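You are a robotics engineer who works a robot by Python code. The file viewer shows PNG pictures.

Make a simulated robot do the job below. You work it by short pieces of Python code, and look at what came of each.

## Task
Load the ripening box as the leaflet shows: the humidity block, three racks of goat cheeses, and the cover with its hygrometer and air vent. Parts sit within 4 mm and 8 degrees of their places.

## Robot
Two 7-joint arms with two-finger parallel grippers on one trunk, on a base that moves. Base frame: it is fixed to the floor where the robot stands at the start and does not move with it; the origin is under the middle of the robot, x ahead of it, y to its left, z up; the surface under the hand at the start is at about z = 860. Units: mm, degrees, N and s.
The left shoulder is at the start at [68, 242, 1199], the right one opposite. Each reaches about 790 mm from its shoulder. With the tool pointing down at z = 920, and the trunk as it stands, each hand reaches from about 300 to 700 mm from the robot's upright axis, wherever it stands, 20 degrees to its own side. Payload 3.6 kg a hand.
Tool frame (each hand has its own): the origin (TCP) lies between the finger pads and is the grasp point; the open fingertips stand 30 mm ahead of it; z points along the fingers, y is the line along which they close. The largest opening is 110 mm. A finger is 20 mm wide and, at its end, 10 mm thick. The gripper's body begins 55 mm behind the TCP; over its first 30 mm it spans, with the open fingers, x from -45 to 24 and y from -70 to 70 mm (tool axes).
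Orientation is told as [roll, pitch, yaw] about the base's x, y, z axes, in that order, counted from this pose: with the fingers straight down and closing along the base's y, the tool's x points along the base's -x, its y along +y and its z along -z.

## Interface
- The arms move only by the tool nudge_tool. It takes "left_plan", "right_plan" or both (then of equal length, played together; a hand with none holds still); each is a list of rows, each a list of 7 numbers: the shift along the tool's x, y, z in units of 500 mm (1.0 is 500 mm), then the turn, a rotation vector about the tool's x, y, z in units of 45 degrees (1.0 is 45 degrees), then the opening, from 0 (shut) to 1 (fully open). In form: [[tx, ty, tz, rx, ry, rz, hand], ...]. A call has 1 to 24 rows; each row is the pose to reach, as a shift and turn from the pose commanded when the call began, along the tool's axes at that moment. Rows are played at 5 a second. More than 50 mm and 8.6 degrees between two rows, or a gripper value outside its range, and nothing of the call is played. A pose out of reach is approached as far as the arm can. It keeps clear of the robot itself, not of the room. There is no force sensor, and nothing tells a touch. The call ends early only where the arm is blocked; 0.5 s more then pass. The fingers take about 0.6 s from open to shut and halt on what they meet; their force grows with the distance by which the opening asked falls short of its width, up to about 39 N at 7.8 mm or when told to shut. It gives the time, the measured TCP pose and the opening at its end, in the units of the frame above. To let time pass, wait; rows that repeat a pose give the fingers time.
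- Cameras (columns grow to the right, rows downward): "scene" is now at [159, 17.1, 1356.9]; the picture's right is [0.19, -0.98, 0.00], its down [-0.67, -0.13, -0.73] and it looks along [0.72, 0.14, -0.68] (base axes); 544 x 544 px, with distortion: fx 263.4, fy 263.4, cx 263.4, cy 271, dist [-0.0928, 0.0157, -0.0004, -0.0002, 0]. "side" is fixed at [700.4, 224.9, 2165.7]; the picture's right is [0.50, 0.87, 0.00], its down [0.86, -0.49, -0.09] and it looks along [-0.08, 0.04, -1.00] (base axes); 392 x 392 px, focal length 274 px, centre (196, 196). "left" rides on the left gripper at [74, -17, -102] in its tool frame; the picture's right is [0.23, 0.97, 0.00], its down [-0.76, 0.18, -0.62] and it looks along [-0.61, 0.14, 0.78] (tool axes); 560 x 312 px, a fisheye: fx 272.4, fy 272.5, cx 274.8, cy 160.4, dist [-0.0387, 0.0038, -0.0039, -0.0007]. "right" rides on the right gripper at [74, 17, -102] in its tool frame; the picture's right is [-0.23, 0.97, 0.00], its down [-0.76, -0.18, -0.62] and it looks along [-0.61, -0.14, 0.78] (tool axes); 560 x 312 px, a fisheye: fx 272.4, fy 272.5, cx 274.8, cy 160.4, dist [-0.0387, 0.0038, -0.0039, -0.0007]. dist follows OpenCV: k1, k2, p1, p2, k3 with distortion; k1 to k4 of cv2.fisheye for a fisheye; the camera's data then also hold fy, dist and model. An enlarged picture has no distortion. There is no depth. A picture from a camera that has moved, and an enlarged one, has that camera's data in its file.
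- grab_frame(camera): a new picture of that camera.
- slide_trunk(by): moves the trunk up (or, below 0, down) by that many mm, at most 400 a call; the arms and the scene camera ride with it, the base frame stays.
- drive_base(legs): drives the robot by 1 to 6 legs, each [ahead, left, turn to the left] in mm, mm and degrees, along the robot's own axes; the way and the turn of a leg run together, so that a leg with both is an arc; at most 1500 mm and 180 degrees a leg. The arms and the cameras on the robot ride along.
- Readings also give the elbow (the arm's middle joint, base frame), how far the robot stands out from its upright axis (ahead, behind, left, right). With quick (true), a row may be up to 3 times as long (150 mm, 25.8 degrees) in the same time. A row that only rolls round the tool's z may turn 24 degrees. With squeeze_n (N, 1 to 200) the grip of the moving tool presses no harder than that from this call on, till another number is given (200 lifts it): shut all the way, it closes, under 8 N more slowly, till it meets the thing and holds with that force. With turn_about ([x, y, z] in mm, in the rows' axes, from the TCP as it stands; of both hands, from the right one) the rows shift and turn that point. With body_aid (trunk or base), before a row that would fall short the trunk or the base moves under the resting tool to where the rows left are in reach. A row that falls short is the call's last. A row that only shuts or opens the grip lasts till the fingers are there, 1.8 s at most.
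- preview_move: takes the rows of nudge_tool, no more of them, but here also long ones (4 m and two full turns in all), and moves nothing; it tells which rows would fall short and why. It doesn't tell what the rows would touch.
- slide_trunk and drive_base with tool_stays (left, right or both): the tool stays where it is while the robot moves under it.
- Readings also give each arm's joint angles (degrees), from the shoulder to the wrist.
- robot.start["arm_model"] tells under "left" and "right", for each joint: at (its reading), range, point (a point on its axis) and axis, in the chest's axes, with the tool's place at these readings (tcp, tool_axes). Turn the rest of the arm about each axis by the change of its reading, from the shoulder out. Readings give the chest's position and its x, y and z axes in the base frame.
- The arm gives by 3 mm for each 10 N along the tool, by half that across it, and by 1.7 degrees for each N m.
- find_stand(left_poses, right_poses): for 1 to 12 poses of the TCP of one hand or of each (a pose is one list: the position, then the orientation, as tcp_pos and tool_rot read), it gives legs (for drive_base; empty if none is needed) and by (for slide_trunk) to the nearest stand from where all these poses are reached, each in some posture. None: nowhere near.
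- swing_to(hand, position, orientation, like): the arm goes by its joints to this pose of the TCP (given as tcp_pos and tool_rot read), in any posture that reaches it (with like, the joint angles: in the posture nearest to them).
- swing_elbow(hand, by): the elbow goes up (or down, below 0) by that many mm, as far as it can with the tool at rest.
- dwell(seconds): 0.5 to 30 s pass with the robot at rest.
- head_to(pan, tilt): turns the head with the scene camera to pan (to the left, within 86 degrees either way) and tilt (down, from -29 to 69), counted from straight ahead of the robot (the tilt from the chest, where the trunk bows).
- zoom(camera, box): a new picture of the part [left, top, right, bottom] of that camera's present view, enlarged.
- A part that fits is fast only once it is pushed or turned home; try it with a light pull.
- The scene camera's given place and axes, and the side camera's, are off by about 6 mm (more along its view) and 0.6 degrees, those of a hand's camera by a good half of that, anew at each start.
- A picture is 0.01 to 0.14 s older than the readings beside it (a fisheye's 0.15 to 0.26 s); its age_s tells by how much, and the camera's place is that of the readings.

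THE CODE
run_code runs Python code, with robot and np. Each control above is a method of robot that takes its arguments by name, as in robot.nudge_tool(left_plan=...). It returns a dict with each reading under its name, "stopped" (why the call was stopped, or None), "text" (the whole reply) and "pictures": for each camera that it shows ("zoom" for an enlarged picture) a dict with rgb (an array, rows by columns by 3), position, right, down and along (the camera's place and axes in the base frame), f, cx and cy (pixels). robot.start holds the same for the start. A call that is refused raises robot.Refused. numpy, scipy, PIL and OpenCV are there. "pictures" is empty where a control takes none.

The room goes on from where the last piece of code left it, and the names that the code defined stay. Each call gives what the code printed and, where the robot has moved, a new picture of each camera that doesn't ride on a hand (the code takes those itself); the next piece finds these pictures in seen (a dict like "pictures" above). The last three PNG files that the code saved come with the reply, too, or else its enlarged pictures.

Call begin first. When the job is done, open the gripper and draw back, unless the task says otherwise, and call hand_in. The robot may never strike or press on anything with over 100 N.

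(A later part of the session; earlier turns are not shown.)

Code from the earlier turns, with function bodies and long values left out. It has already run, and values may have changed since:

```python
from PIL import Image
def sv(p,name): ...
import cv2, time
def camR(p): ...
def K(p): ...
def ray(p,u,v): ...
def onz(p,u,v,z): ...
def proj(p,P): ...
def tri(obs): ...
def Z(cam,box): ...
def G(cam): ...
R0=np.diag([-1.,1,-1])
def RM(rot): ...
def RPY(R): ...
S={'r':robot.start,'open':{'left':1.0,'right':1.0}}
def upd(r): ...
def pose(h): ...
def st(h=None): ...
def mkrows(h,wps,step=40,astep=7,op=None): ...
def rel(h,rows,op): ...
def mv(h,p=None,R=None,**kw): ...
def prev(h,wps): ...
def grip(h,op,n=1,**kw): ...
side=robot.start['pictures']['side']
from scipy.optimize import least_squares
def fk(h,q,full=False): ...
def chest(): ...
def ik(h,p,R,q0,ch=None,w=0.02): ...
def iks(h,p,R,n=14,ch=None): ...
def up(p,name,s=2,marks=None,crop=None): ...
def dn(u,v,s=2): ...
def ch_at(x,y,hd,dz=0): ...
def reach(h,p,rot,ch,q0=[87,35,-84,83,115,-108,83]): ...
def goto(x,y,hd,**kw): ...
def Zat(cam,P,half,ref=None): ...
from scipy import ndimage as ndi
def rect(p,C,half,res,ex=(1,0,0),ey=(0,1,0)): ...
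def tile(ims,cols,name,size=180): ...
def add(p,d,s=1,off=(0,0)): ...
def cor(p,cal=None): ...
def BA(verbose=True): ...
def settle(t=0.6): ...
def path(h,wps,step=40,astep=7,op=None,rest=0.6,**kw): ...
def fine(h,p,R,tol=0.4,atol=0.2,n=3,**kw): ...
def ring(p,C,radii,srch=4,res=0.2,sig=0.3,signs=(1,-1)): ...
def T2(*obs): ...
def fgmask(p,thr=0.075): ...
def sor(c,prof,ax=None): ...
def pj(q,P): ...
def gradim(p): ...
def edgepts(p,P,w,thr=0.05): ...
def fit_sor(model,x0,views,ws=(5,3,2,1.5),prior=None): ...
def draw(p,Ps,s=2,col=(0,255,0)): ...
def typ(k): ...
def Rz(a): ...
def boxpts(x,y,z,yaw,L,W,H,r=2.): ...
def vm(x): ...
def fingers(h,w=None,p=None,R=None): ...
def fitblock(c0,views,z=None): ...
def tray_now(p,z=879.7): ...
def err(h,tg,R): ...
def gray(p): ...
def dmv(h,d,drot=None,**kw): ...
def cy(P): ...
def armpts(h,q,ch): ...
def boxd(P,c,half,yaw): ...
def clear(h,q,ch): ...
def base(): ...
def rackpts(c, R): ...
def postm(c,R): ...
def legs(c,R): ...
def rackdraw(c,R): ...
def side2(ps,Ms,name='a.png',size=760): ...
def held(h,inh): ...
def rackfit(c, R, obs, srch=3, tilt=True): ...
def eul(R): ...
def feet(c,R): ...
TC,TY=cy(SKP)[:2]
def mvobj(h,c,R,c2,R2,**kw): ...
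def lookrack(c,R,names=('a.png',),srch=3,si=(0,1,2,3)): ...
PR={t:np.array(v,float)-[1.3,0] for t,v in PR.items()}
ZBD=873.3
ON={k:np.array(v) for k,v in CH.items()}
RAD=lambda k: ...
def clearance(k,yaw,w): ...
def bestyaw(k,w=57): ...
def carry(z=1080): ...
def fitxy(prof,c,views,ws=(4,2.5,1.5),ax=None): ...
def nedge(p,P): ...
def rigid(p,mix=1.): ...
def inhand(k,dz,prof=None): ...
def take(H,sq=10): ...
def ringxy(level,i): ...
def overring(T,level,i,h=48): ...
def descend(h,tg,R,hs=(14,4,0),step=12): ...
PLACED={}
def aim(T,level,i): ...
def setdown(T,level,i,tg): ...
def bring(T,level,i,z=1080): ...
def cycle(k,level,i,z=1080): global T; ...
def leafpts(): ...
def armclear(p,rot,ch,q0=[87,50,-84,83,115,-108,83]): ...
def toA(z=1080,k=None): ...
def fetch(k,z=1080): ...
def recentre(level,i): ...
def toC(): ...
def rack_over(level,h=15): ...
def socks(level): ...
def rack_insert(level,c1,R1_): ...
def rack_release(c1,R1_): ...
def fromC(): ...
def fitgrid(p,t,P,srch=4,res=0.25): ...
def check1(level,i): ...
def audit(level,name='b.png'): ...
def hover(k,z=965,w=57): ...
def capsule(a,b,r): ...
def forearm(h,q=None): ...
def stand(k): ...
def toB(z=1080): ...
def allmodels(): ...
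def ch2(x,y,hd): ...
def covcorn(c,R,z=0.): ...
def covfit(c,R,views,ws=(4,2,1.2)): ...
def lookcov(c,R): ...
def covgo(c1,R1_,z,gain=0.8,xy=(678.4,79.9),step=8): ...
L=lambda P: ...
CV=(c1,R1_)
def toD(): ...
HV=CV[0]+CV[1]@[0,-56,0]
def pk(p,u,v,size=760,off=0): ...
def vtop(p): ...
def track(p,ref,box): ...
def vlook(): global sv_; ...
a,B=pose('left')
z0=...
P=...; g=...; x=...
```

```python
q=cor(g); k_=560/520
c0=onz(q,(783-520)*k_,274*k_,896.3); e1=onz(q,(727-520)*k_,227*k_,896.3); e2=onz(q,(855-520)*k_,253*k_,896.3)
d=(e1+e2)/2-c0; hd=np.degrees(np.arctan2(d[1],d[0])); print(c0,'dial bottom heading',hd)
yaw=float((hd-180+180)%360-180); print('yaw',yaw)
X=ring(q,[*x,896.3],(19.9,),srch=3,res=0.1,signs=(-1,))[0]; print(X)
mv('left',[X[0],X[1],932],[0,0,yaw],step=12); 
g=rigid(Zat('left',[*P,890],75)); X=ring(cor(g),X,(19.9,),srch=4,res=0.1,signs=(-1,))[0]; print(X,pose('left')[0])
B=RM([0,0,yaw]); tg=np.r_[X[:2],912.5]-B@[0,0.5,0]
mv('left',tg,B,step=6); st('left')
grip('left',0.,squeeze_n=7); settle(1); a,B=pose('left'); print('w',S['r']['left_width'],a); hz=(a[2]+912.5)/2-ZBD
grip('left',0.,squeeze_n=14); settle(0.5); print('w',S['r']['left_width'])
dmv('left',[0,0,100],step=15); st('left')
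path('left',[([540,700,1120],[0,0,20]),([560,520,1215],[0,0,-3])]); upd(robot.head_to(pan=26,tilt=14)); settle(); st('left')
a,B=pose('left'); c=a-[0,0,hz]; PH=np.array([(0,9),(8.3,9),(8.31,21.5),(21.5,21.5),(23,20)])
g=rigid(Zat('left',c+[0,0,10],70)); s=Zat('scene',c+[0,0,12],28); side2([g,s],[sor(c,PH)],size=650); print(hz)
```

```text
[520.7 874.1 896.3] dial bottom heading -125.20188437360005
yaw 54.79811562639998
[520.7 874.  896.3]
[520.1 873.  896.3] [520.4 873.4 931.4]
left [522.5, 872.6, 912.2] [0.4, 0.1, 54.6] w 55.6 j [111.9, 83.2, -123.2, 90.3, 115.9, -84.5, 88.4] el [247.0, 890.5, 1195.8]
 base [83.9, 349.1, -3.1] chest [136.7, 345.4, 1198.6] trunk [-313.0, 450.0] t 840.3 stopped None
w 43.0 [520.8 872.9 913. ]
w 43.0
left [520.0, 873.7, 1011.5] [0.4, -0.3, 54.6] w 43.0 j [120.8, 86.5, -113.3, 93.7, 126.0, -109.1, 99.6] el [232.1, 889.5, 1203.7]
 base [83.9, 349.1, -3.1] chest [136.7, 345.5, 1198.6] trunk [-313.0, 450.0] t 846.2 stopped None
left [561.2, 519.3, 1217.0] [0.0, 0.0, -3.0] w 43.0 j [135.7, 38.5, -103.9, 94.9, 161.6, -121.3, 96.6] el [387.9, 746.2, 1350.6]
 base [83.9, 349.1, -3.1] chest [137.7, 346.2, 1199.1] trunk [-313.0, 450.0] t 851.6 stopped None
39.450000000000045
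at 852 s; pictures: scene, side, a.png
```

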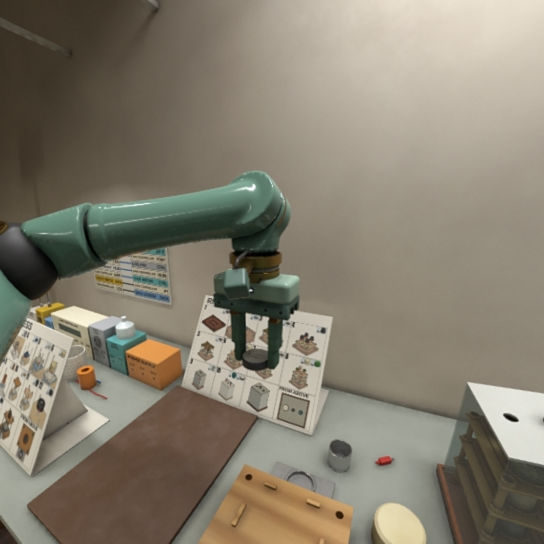

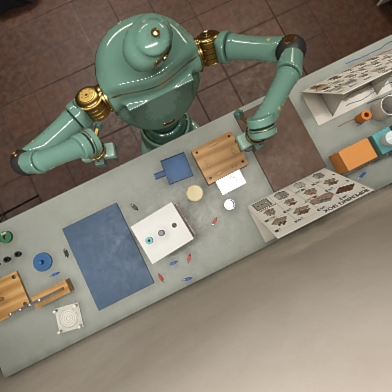

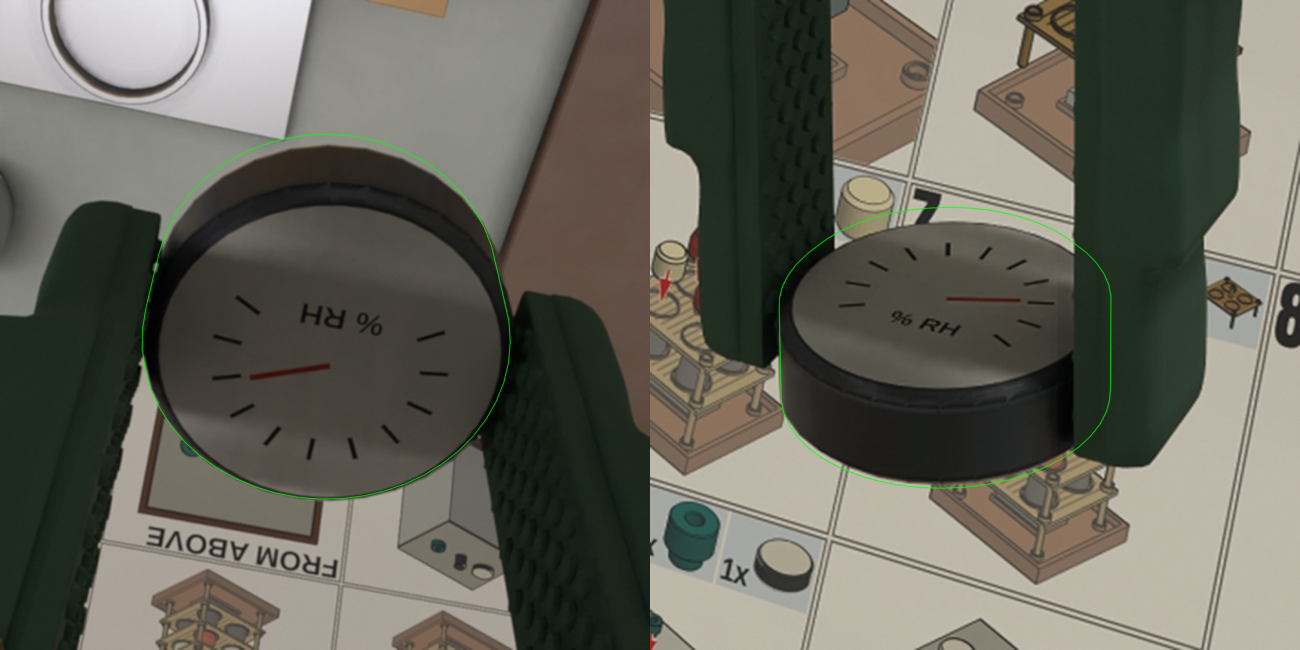

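```python
for p,rot in [([680,520,1280],[0,0,-3]),([680,520,1250],[0,0,-3]),([670,520,1150],[0,15,-3])]:
    t=prev('left',[([620,520,1215],[0,0,-3]),(p,rot)]); print(p,t)
    if 'every row' in t:
        path('left',[([620,520,1215],[0,0,-3]),(p,rot)]); break
st('left'); upd(robot.head_to(pan=22,tilt=5)); settle()
a,B=pose('left'); c=a+B@[0,0,hz]
s=Zat('scene',c+[0,0,12],24); Image.fromarray(draw(s,[sor(c,PH,B@R0)],2)).save('a.png'); print(cor(s)['position'],c)
```

```text
[680, 520, 1280] left hand would fall short: row 3 (row 3: joint 5 at its end (1 is at the shoulder); short by 33.0 mm and 0.0 degrees; another posture of the arm reaches the last pose; with body_aid the robot looks for a place from which the rows are in reach)
[680, 520, 1250] every row is in reach
left [680.7, 519.6, 1248.3] [0.0, 0.0, -3.0] w 43.0 j [127.8, 19.7, -101.8, 50.1, 163.9, -136.2, 82.2] el [436.8, 649.9, 1344.5]
 base [83.9, 349.1, -3.1] chest [136.3, 344.7, 1199.5] trunk [-313.0, 450.0] t 853.5 stopped None
[ 247.2  372.7 1423.7] [ 680.6  519.7 1208.8]
at 855 s; pictures: scene, side, a.png
```

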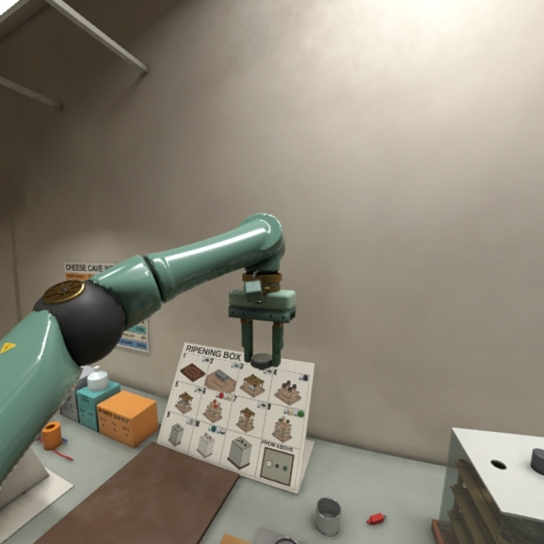

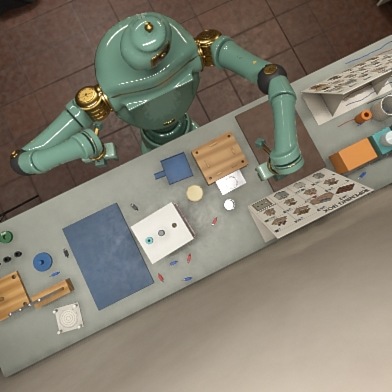

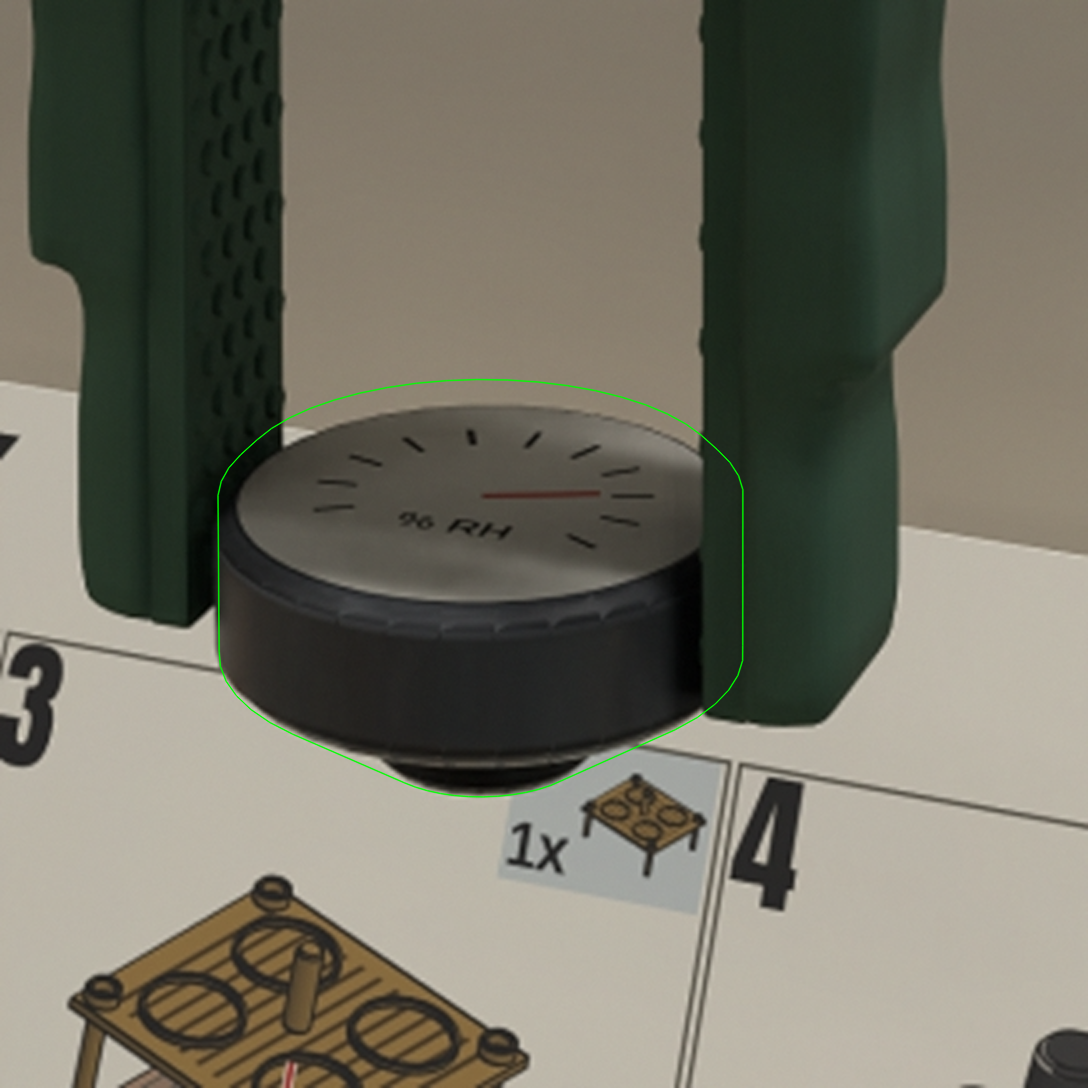

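```python
b=base(); path('left',[([620,520,1200],[0,0,-3]),(carry(1160)+Rz(b[2])@[30,0,0],[0,0,0])])
upd(robot.slide_trunk(by=1260-S['r']['chest position'][2])); goto(82,90,-3); upd(robot.head_to(pan=7,tilt=28)); settle(); st()
s=Zat('scene',CV[0],62); t=Zat('side',CV[0],38); c1,R1_,e,n=covfit(*CV,[s,t]); print(c1,eul(R1_),e,n); CV=(c1,R1_); HH=c1+R1_@[0,56,0]
wp=[(HH+[-20,15,hz+90],[0,0,TY]),(HH+[0,0,hz+70],[0,0,TY])]; t=prev('left',wp+[(HH+[0,0,hz-9],[0,0,TY])]); print(t)
if 'every row' in t:
    path('left',wp,step=25); st('left')
    a,B=pose('left'); c=a-[0,0,hz]
    g=rigid(Zat('left',(c+HH)/2+[0,0,20],75)); s=Zat('scene',(c+HH)/2+[0,0,10],34)
    side2([g,s],[sor(c+[0,0,21.8],[(0,19.9),(.01,19.9)]),sor(HH,[(0,10),(.01,10)])],size=760)
```

```text
left [562.5, 282.8, 1217.1] [-0.1, 0.0, 0.3] w 43.0 j [129.6, 41.2, -108.9, 97.2, 152.0, -111.9, 91.7] el [375.5, 501.2, 1384.7]
right [342.2, -211.4, 1231.2] [0.0, -0.4, -19.8] w 49.3 j [113.9, 71.9, -68.1, 136.8, -113.3, 144.7, -148.0] el [225.9, -446.6, 1303.2]
 base [85.1, 89.1, -2.7] chest [121.1, 88.5, 1254.2] trunk [-368.0, 396.0] t 862.9 stopped None
[ 679.3   79.9 1098.3] [ 0.1 -0.1  1.7] 0.1 192
every row is in reach
left [677.8, 136.0, 1207.7] [0.3, -0.1, 1.9] w 43.0 j [114.2, 4.3, -99.2, 44.4, 150.2, -121.5, 86.4] el [448.4, 308.4, 1346.8]
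 base [85.1, 89.1, -2.7] chest [120.8, 87.2, 1254.3] trunk [-368.0, 396.0] t 865.9 stopped None
at 866 s; pictures: scene, side, a.png
```

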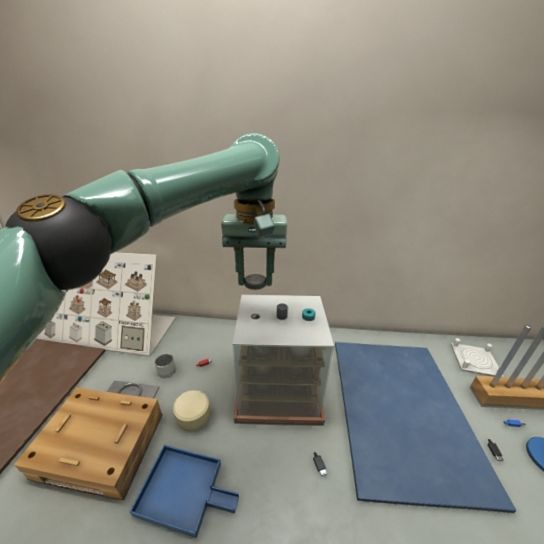

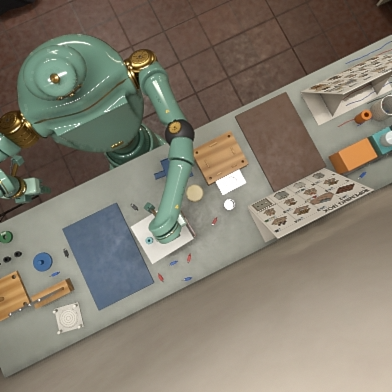

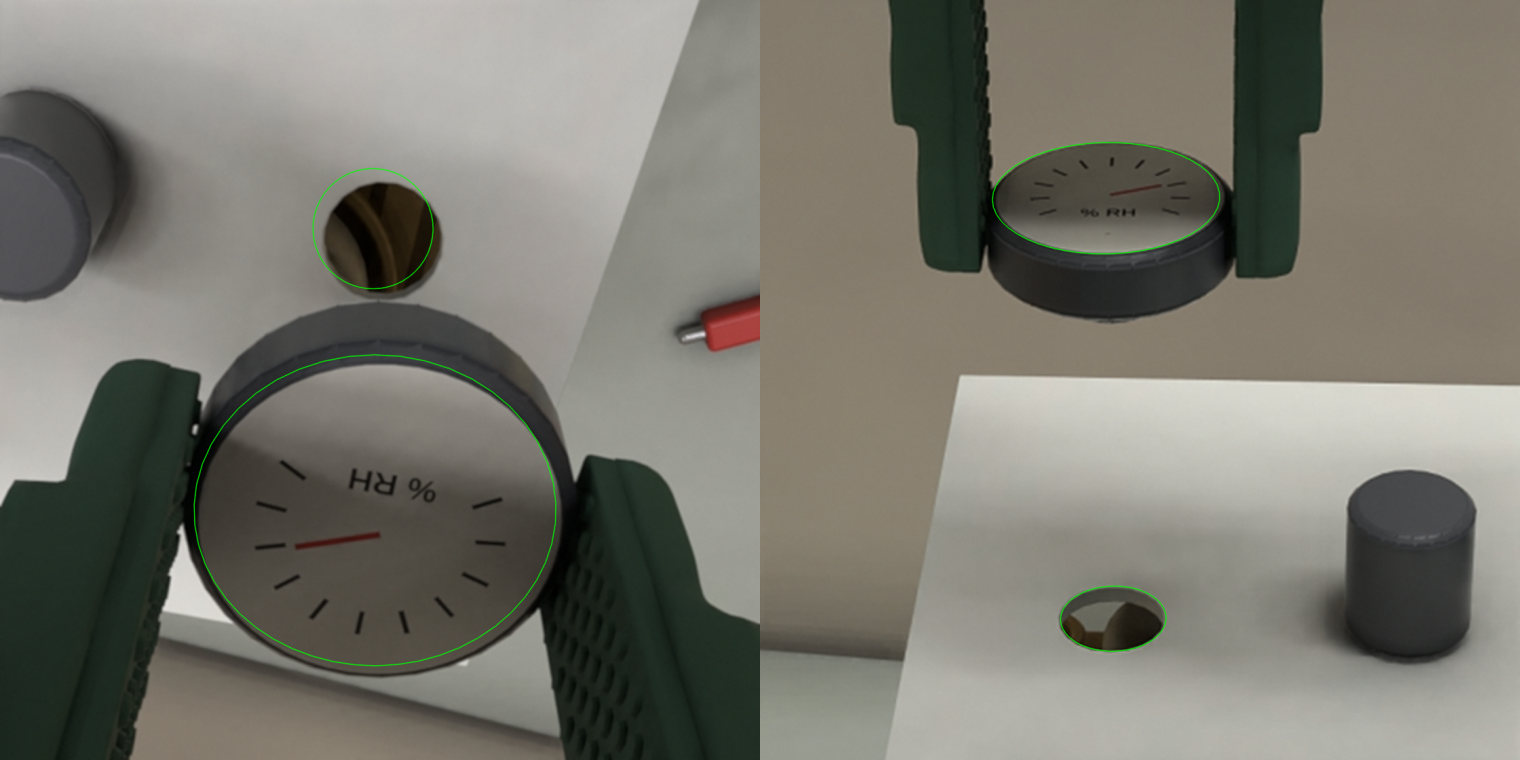

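```python
V,e1=tri([pk(g,380,535),pk(s,1111,194,off=760)]); Hh,e2=tri([pk(g,383,241.5),pk(s,1113,619,off=760)])
a,B=pose('left'); dial_tool=B.T@(V-a)
with np.printoptions(precision=2):
    print(V,e1,Hh,e2,'delta',Hh-V,'dial in tool',dial_tool)
    Hs=onz(*pk(s,1113,619,off=760),Hh[2]); Vs=onz(*pk(s,1111,194,off=760),V[2]); print('scene only',Hs-Vs)
    Hg=onz(*pk(g,383,241.5),Hh[2]); Vg=onz(*pk(g,380,535),V[2]); print('hand only',Hg-Vg)
d=Hh-V; d[1]=(Hs-Vs)[1]*0.6+d[1]*0.4
r=dmv('left',[d[0],d[1],d[2]+21.8+3],step=10); settle(0.5); st('left')
s=Zat('scene',HH+[0,-10,8],20); g=Z('left',[120,0,440,200]); g['cam']='left'; g['tcp']={h:pose(h) for h in('left','right')}; g=rigid(g)
tile([g['rgb'],s['rgb']],2,'a.png',760)
```

```text
[ 679.1   136.07 1189.86] [0.9, 0.9] [ 679.74  137.13 1096.58] [1.1, 1.1] delta [  0.64   1.06 -93.28] dial in tool [-1.27 -0.07 17.84]
scene only [  0.8    0.86 -93.28]
hand only [  0.55   1.25 -93.28]
left [677.0, 137.5, 1139.2] [0.3, -0.1, 1.9] w 43.0 j [107.9, 7.8, -99.4, 52.6, 140.8, -111.8, 85.1] el [459.9, 328.5, 1314.7]
 base [85.1, 89.1, -2.7] chest [120.8, 87.2, 1254.3] trunk [-368.0, 396.0] t 869.5 stopped None
at 870 s; pictures: scene, side, a.png
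```

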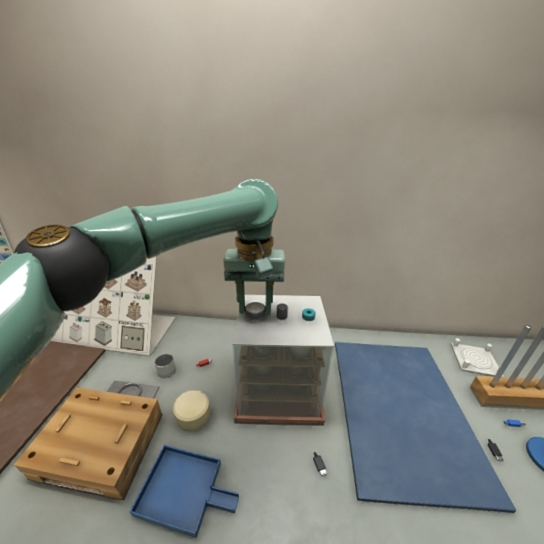

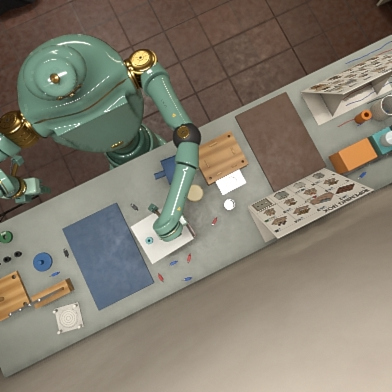

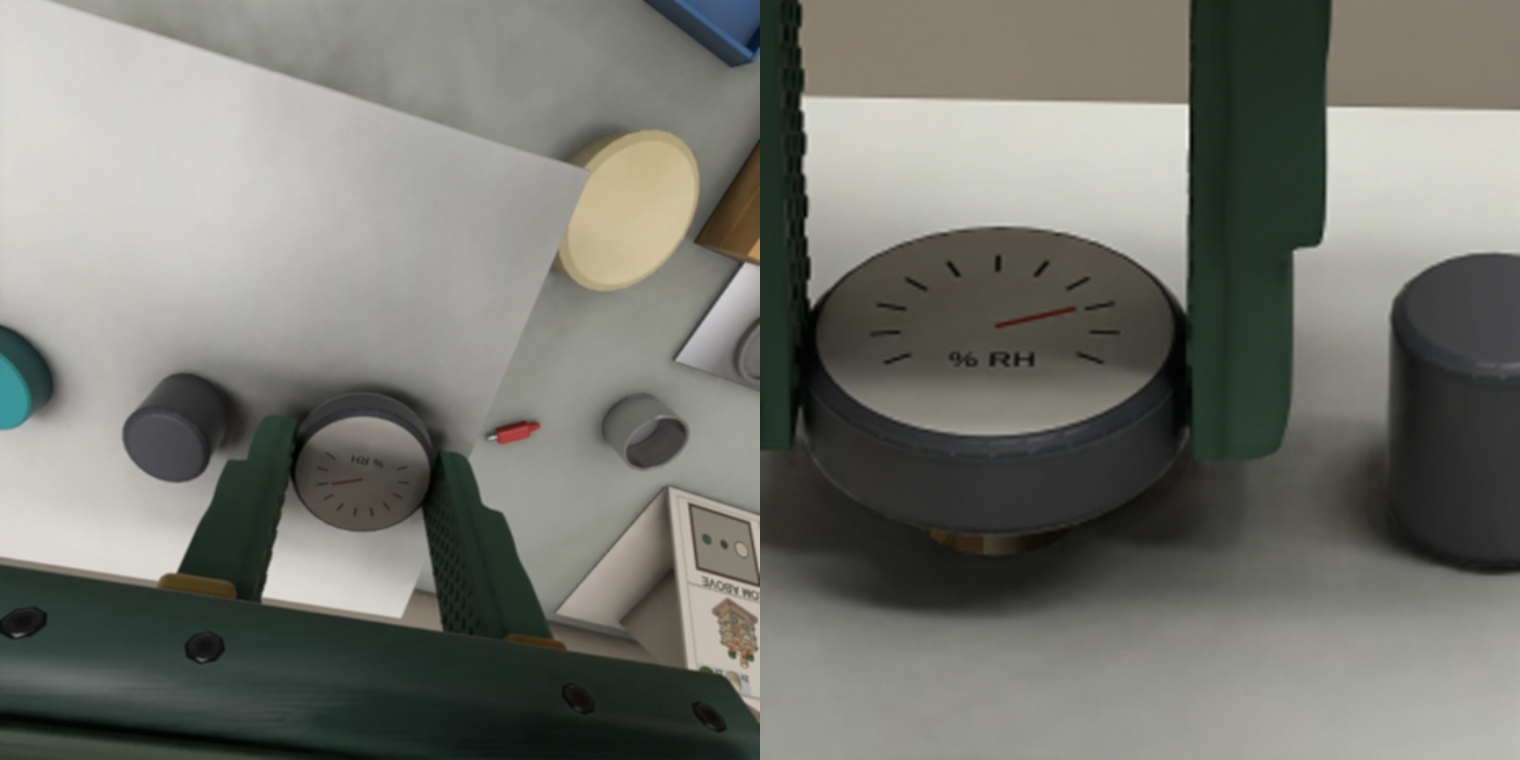

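```python
def edgept(p,P,nw,w=3.):
    q=cor(p); f=ndi.gaussian_filter(p['rgb'].astype(float),(0.7,0.7,0)); ds=np.arange(-w,w,0.05); uv=pj(q,P+ds[:,None]*nw)
    if uv.min()<1 or uv.max()>f.shape[0]-2: return None
    v=np.stack([ndi.map_coordinates(f[...,c],uv[:,::-1].T,order=3,prefilter=False) for c in range(3)],1); gr=np.linalg.norm(np.gradient(v,axis=0),axis=1); i=int(gr.argmax())
    return uv[i] if 0<i<len(ds)-1 else None
def hlook(show=False):
    global gh,sh
    gh=Z('left',[120,0,440,200]); gh['cam']='left'; gh['tcp']={h:pose(h) for h in('left','right')}; gh=rigid(gh); q=cor(gh); c,R=CV
    L_=[(np.array([-83.7,y,0]),np.array([-1.,0,0])) for y in np.linspace(5,85,12)]+[(np.array([83.7,y,0]),np.array([1.,0,0])) for y in list(np.linspace(-55,0,8))+list(np.linspace(62,88,5))]+[(np.array([x,94,0]),np.array([0,1.,0])) for x in np.linspace(-80,-30,10)]
    x=np.zeros(4)
    for w in (5,2):
        c2=c+x[:3]; R2=Rz(x[3])@R; E=[(P,n,edgept(gh,c2+R2@P,R2@n,w)) for P,n in L_]; E=[e for e in E if e[2] is not None]
        def fn(x):
            c2=c+x[:3]; R2=Rz(x[3])@R; return np.array([(R2.T@(onz(q,*uv,c2[2])-c2)-P)@n for P,n,uv in E])
        o=least_squares(fn,x,loss='cauchy',f_scale=0.3); x=o.x
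    hole=c+x[:3]+Rz(x[3])@R@[0,56,0]; a,B=pose('left'); dial=a+B@dial_tool; stem=dial+B@[0,0,21.8]
    sh=Zat('scene',HH+[0,-10,8],20); qs=cor(sh)
    D=ring(qs,np.r_[HH[:2],HH[2]+(dial-hole)[2]],(19.9,),srch=4,res=0.1,signs=(-1,))[0]
    with np.printoptions(precision=2): print('hand: stem-hole',stem-hole,'res',round(float(np.median(np.abs(o.fun))),2),'| scene: dial-hole',(D-HS)[:2])
    return stem-hole,(D-HS)[:2]
HS=np.r_[onz(cor(s),*pj(cor(s),Hs)[0],HH[2])[:2],HH[2]]; print(HS,HH)
dh,ds_=hlook()
```

```text
[ 677.3  135.8 1098.4] [ 677.7  135.9 1098.4]
hand: stem-hole [-0.02 -0.01  1.41] res 0.02 | scene: dial-hole [0.51 0.46]
at 870 s; pictures: 1403_zoom.png, 1405_zoom.png
```

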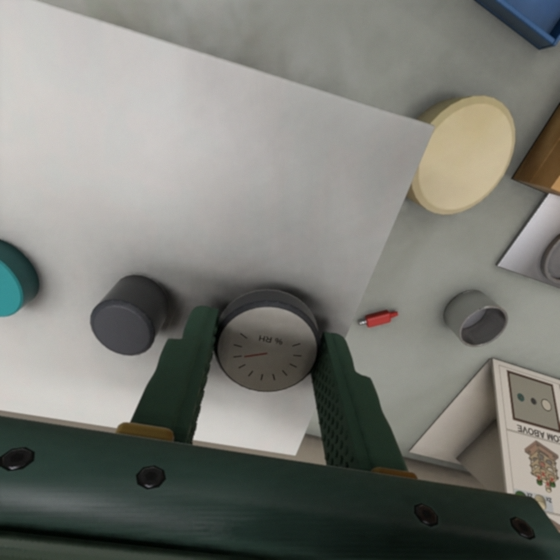

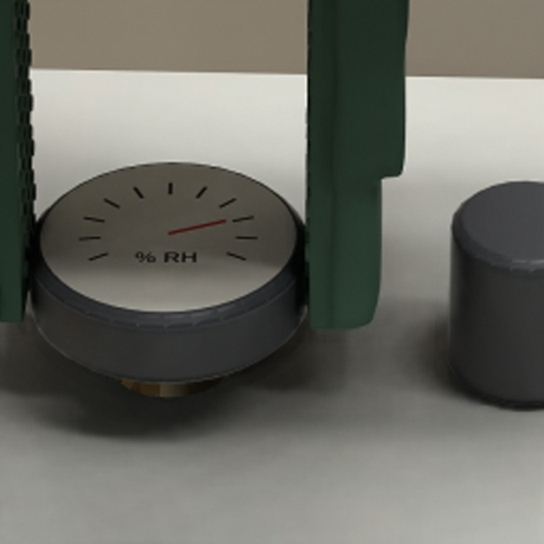

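```python
dmv('left',[-0.1,-0.25,-3.5],step=1.2); settle(0.5); dh2,ds2=hlook(); print('went',dh[2]-dh2[2]); up(sh,'a.png',1.2)
```

```text
hand: stem-hole [ 0.37 -0.18 -1.97] res 0.05 | scene: dial-hole [1.71 0.06]
went 3.381536828354683
at 872 s; pictures: scene, side, a.png
```

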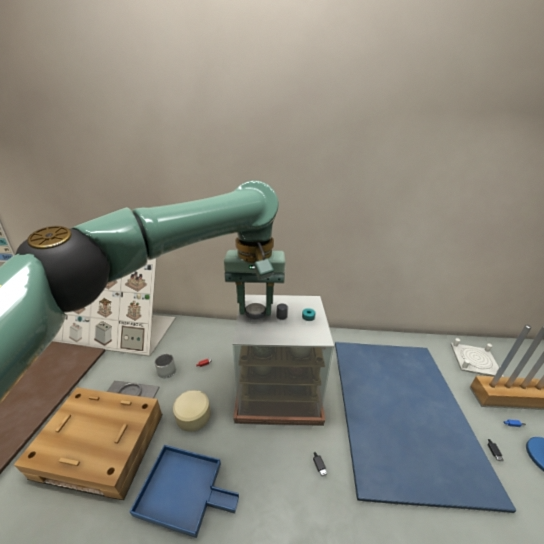

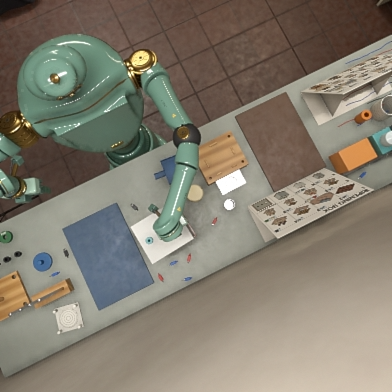

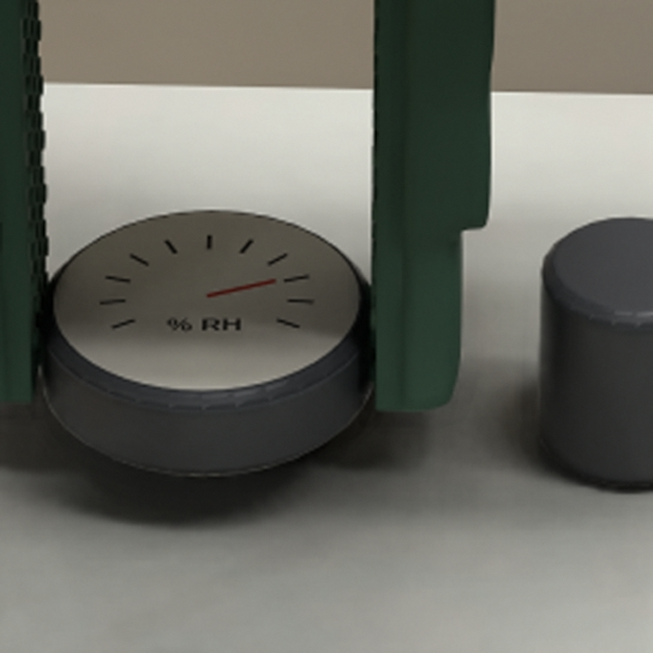

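```python
z0=dh2[2]
for dz in (2,2.5,2,1.5,1.2):
    dmv('left',[-0.1,0,-dz],step=1.2); settle(0.5); dh2,ds2=hlook(); print('asked',dz,'went',round(z0-dh2[2],2),'tcp z',pose('left')[0][2])
    if z0-dh2[2]<dz*0.5: break
    z0=dh2[2]
up(sh,'a.png',1.2)
```

```text
hand: stem-hole [ 0.03 -0.53 -2.83] res 0.05 | scene: dial-hole [ 0.41 -0.14]
asked 2 went 0.86 tcp z 1134.6
at 873 s; pictures: scene, side, a.png
```

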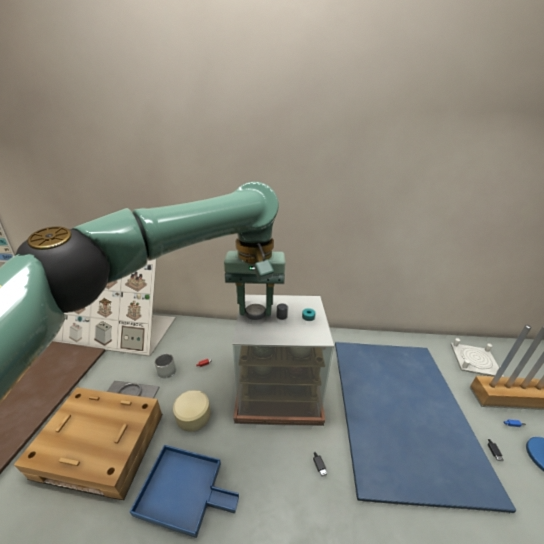

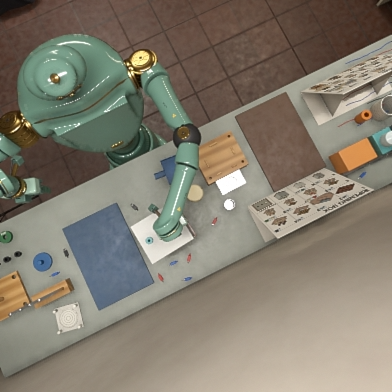

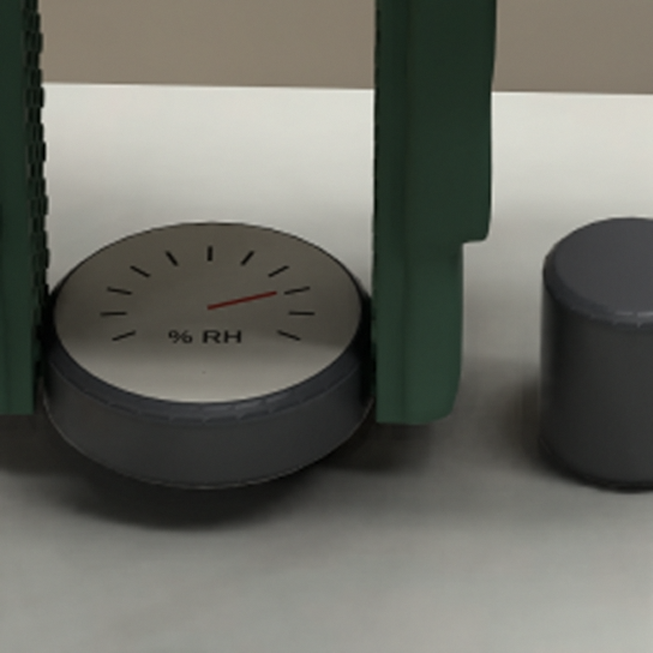

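```python
ref=sh; bx2=(70,200,280,330); tot=0
def hdz():
    global sh
    sh=Zat('scene',HH+[0,-10,8],20); return track(sh,ref,bx2)*0.155/[1,0.84]
for dz in (2.5,2,1.5,1.2,1.2):
    dmv('left',[0,0,-dz],step=1.2); settle(0.5); d=hdz(); print('asked',dz,'went',round(d[1]-tot,2),'total',d,'tcp z',pose('left')[0][2])
    if d[1]-tot<dz*0.4: break
    tot=d[1]
hlook(); up(sh,'a.png',1.2)
```

```text
asked 2.5 went 2.93 total [0.1 2.9] tcp z 1130.9
asked 2 went 2.07 total [0.1 5. ] tcp z 1130.4
asked 1.5 went 0.71 total [-0.3  5.7] tcp z 1129.4
asked 1.2 went -0.03 total [-0.1  5.7] tcp z 1129.4
hand: stem-hole [ 1.03 -2.14 -3.8 ] res 0.06 | scene: dial-hole [3.81 1.86]
at 880 s; pictures: scene, side, a.png
```

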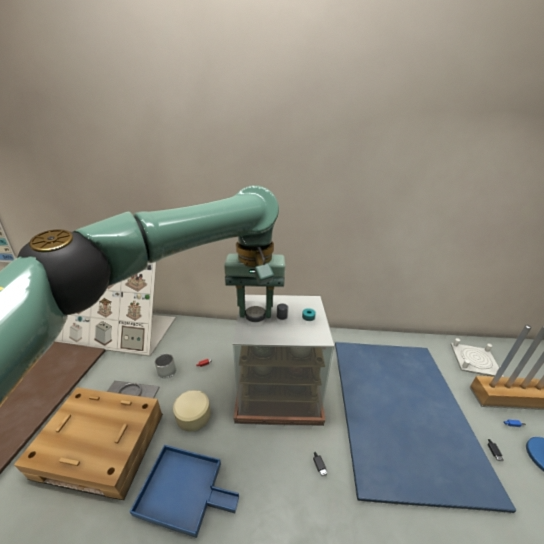

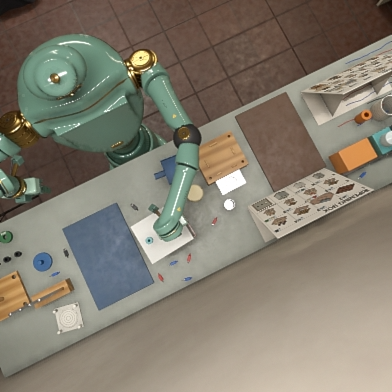

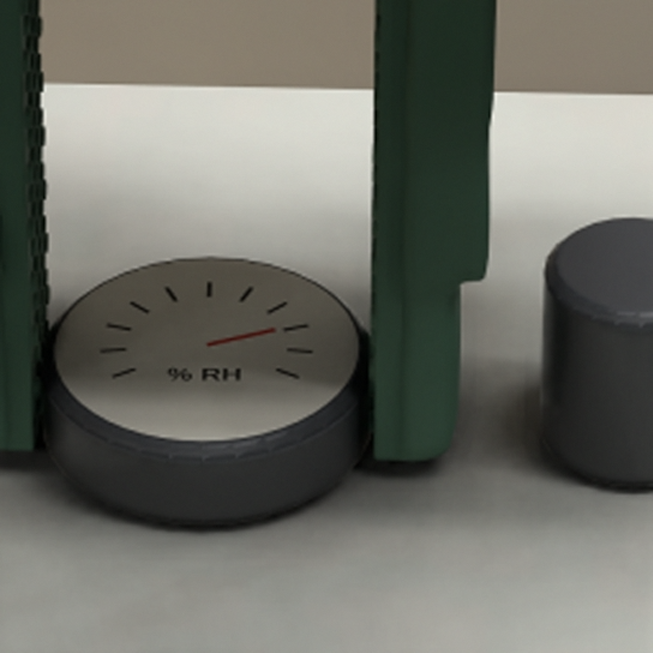

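```python
dmv('left',[0,0,1.2]); grip('left',51/110,n=2); settle(1.0); print(S['r']['left_width'])
if S['r']['left_width']>48:
    dmv('left',[0,0,70],step=10)
    path('left',[([600,220,1215],[0,0,0]),([480,420,1190],[0,0,0])]); grip('left',1.0,n=3,squeeze_n=200); grip('right',1.0,n=3,squeeze_n=200); settle(); st()
    s=Zat('scene',CV[0],62); t=Zat('side',CV[0],38); c1,R1_,e,n=covfit(*CV,[s,t]); print('cover',c1,eul(R1_),e,n)
    for nm,y,r_,sg,h in (('hygro',56,19.9,-1,13.8),('vent',-56,5.3,1,13.5)):
        P=c1+R1_@[0,y,0]; uv=[ring(cor(p),P+[0,0,h],(r_,),srch=3,res=0.1,signs=(sg,))[1] for p in (s,t)]
        X,e=tri([(cor(s),*uv[0]),(cor(t),*uv[1])]); print(nm,X-P,e)
    s2=Zat('scene',c1-[0,0,95],82); side2([s2,t],[],size=740)
```

```text
51.0
left [481.9, 421.6, 1188.5] [-0.2, 0.2, -0.1] w 110.0 j [127.9, 72.2, -102.9, 116.7, 152.5, -127.3, 93.1] el [269.6, 613.3, 1314.1]
right [341.2, -211.7, 1232.0] [0.0, -0.3, -19.8] w 110.0 j [114.1, 72.1, -68.3, 136.6, -113.5, 144.9, -148.5] el [227.2, -447.7, 1299.7]
 base [85.1, 89.1, -2.7] chest [120.6, 87.4, 1254.3] trunk [-368.0, 396.0] t 893.2 stopped None
cover [ 679.3   79.8 1098.3] [ 0.1 -0.1  1.7] 0.11 191
hygro [-0.2  0.  13.5] [0.3, 0.3]
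vent [-0.1  0.2 14.1] [0.3, 0.3]
at 893 s; pictures: scene, side, a.png
```

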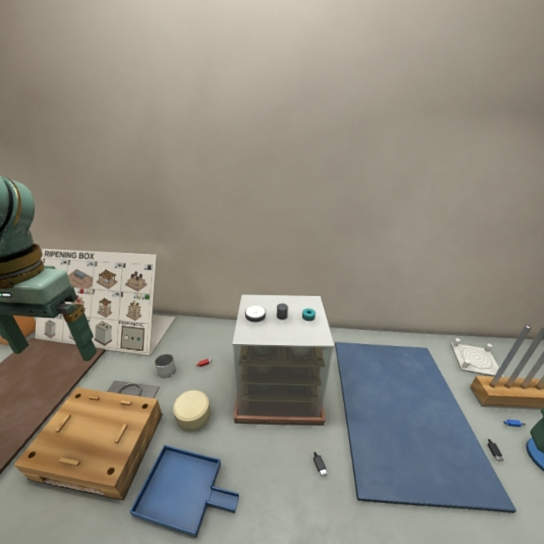

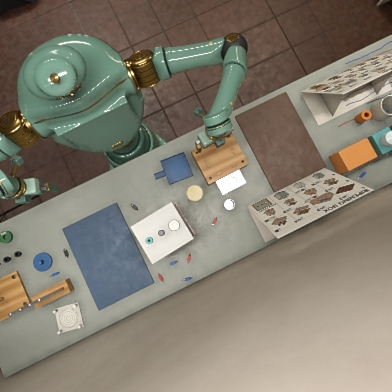

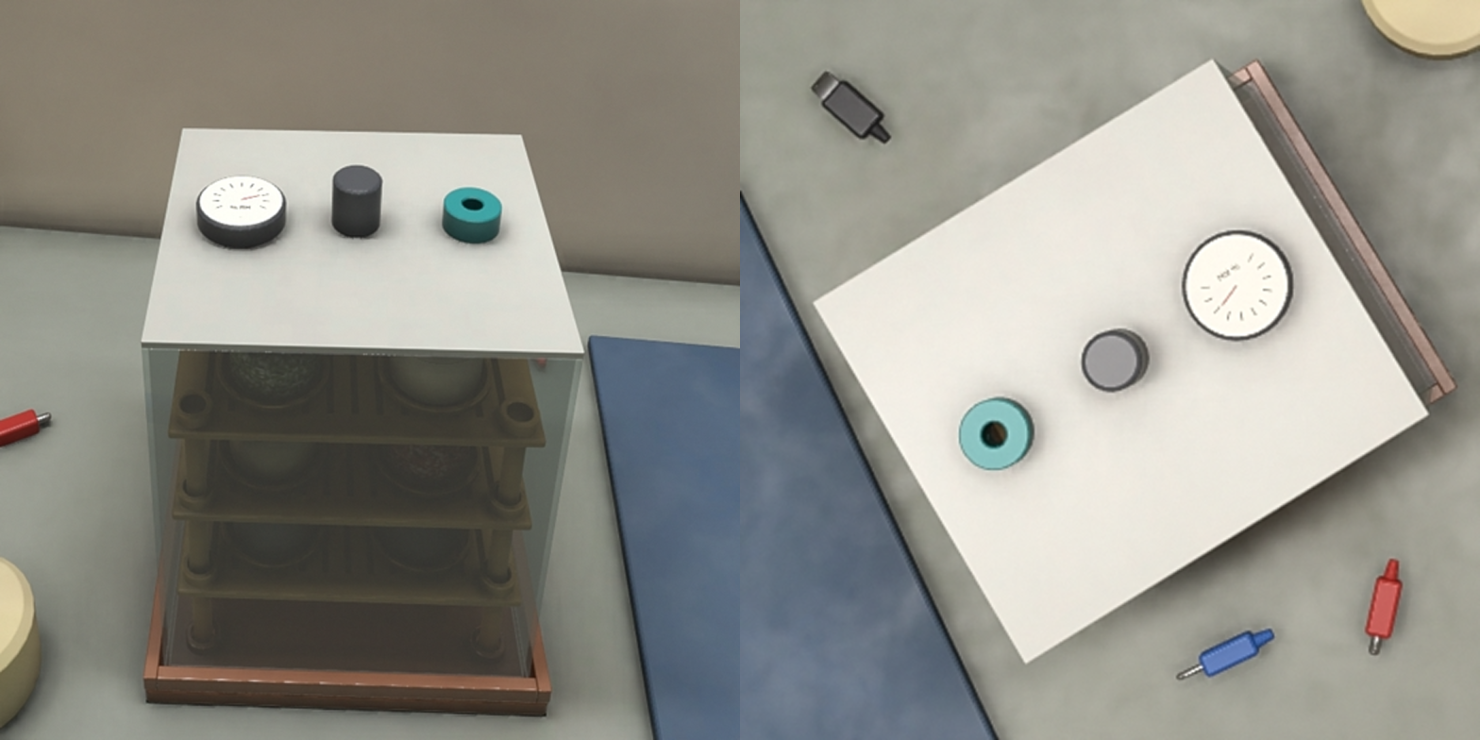

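```python
settle(3)
now=G('side'); A=cv2.resize(side['rgb'],None,fx=2,fy=2,interpolation=cv2.INTER_CUBIC); Bn=cv2.resize(now['rgb'],None,fx=2,fy=2,interpolation=cv2.INTER_CUBIC)
Image.fromarray(np.hstack([A,Bn])).save('a.png')
s=Zat('scene',[630,80,975],56); e=dict(s); e['rgb']=np.clip((s['rgb'].astype(float)-35)*3.2,0,255).astype(np.uint8)
M=[sor(ringxy(l,i),PR[typ(k)][:2]) for (l,i),k in PLACED.items() if i<2]
Image.fromarray(draw(e,M,1.7)).save('b.png')
```

```text
at 896 s; pictures: scene, side, a.png, b.png
```

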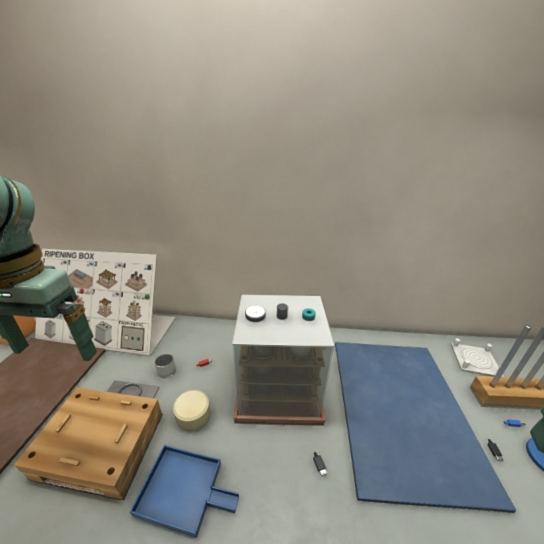

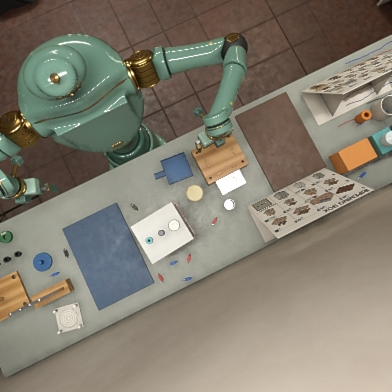

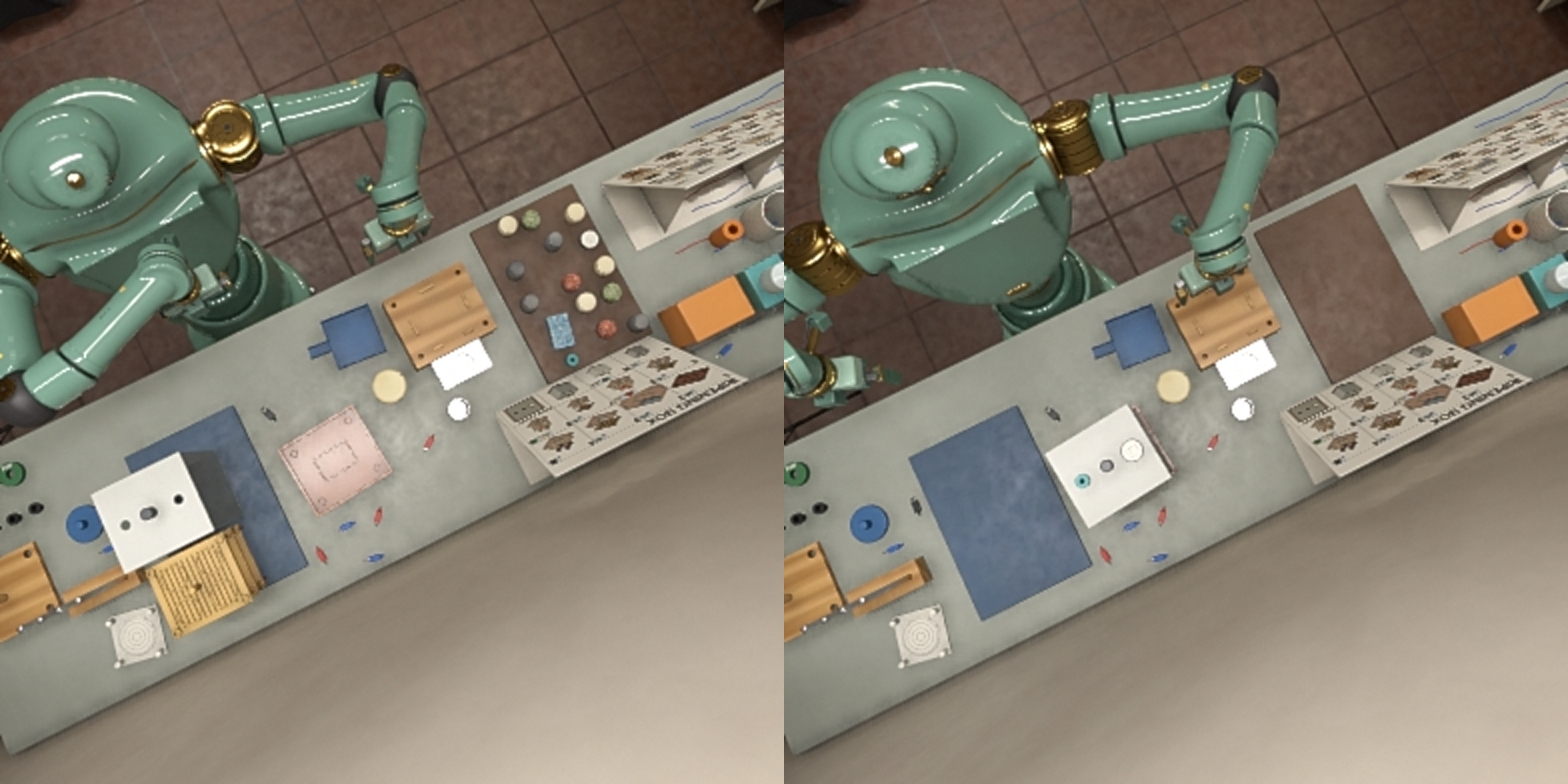

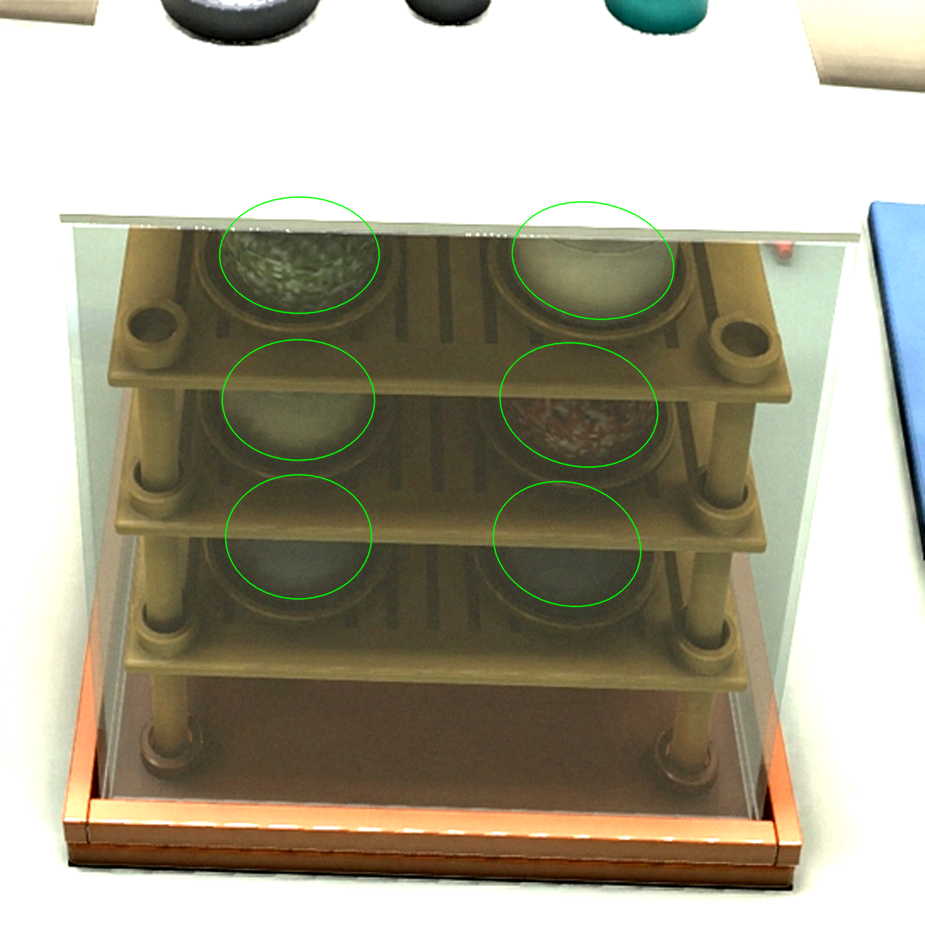

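Request:
hand_in()

```text
Handed in.
```

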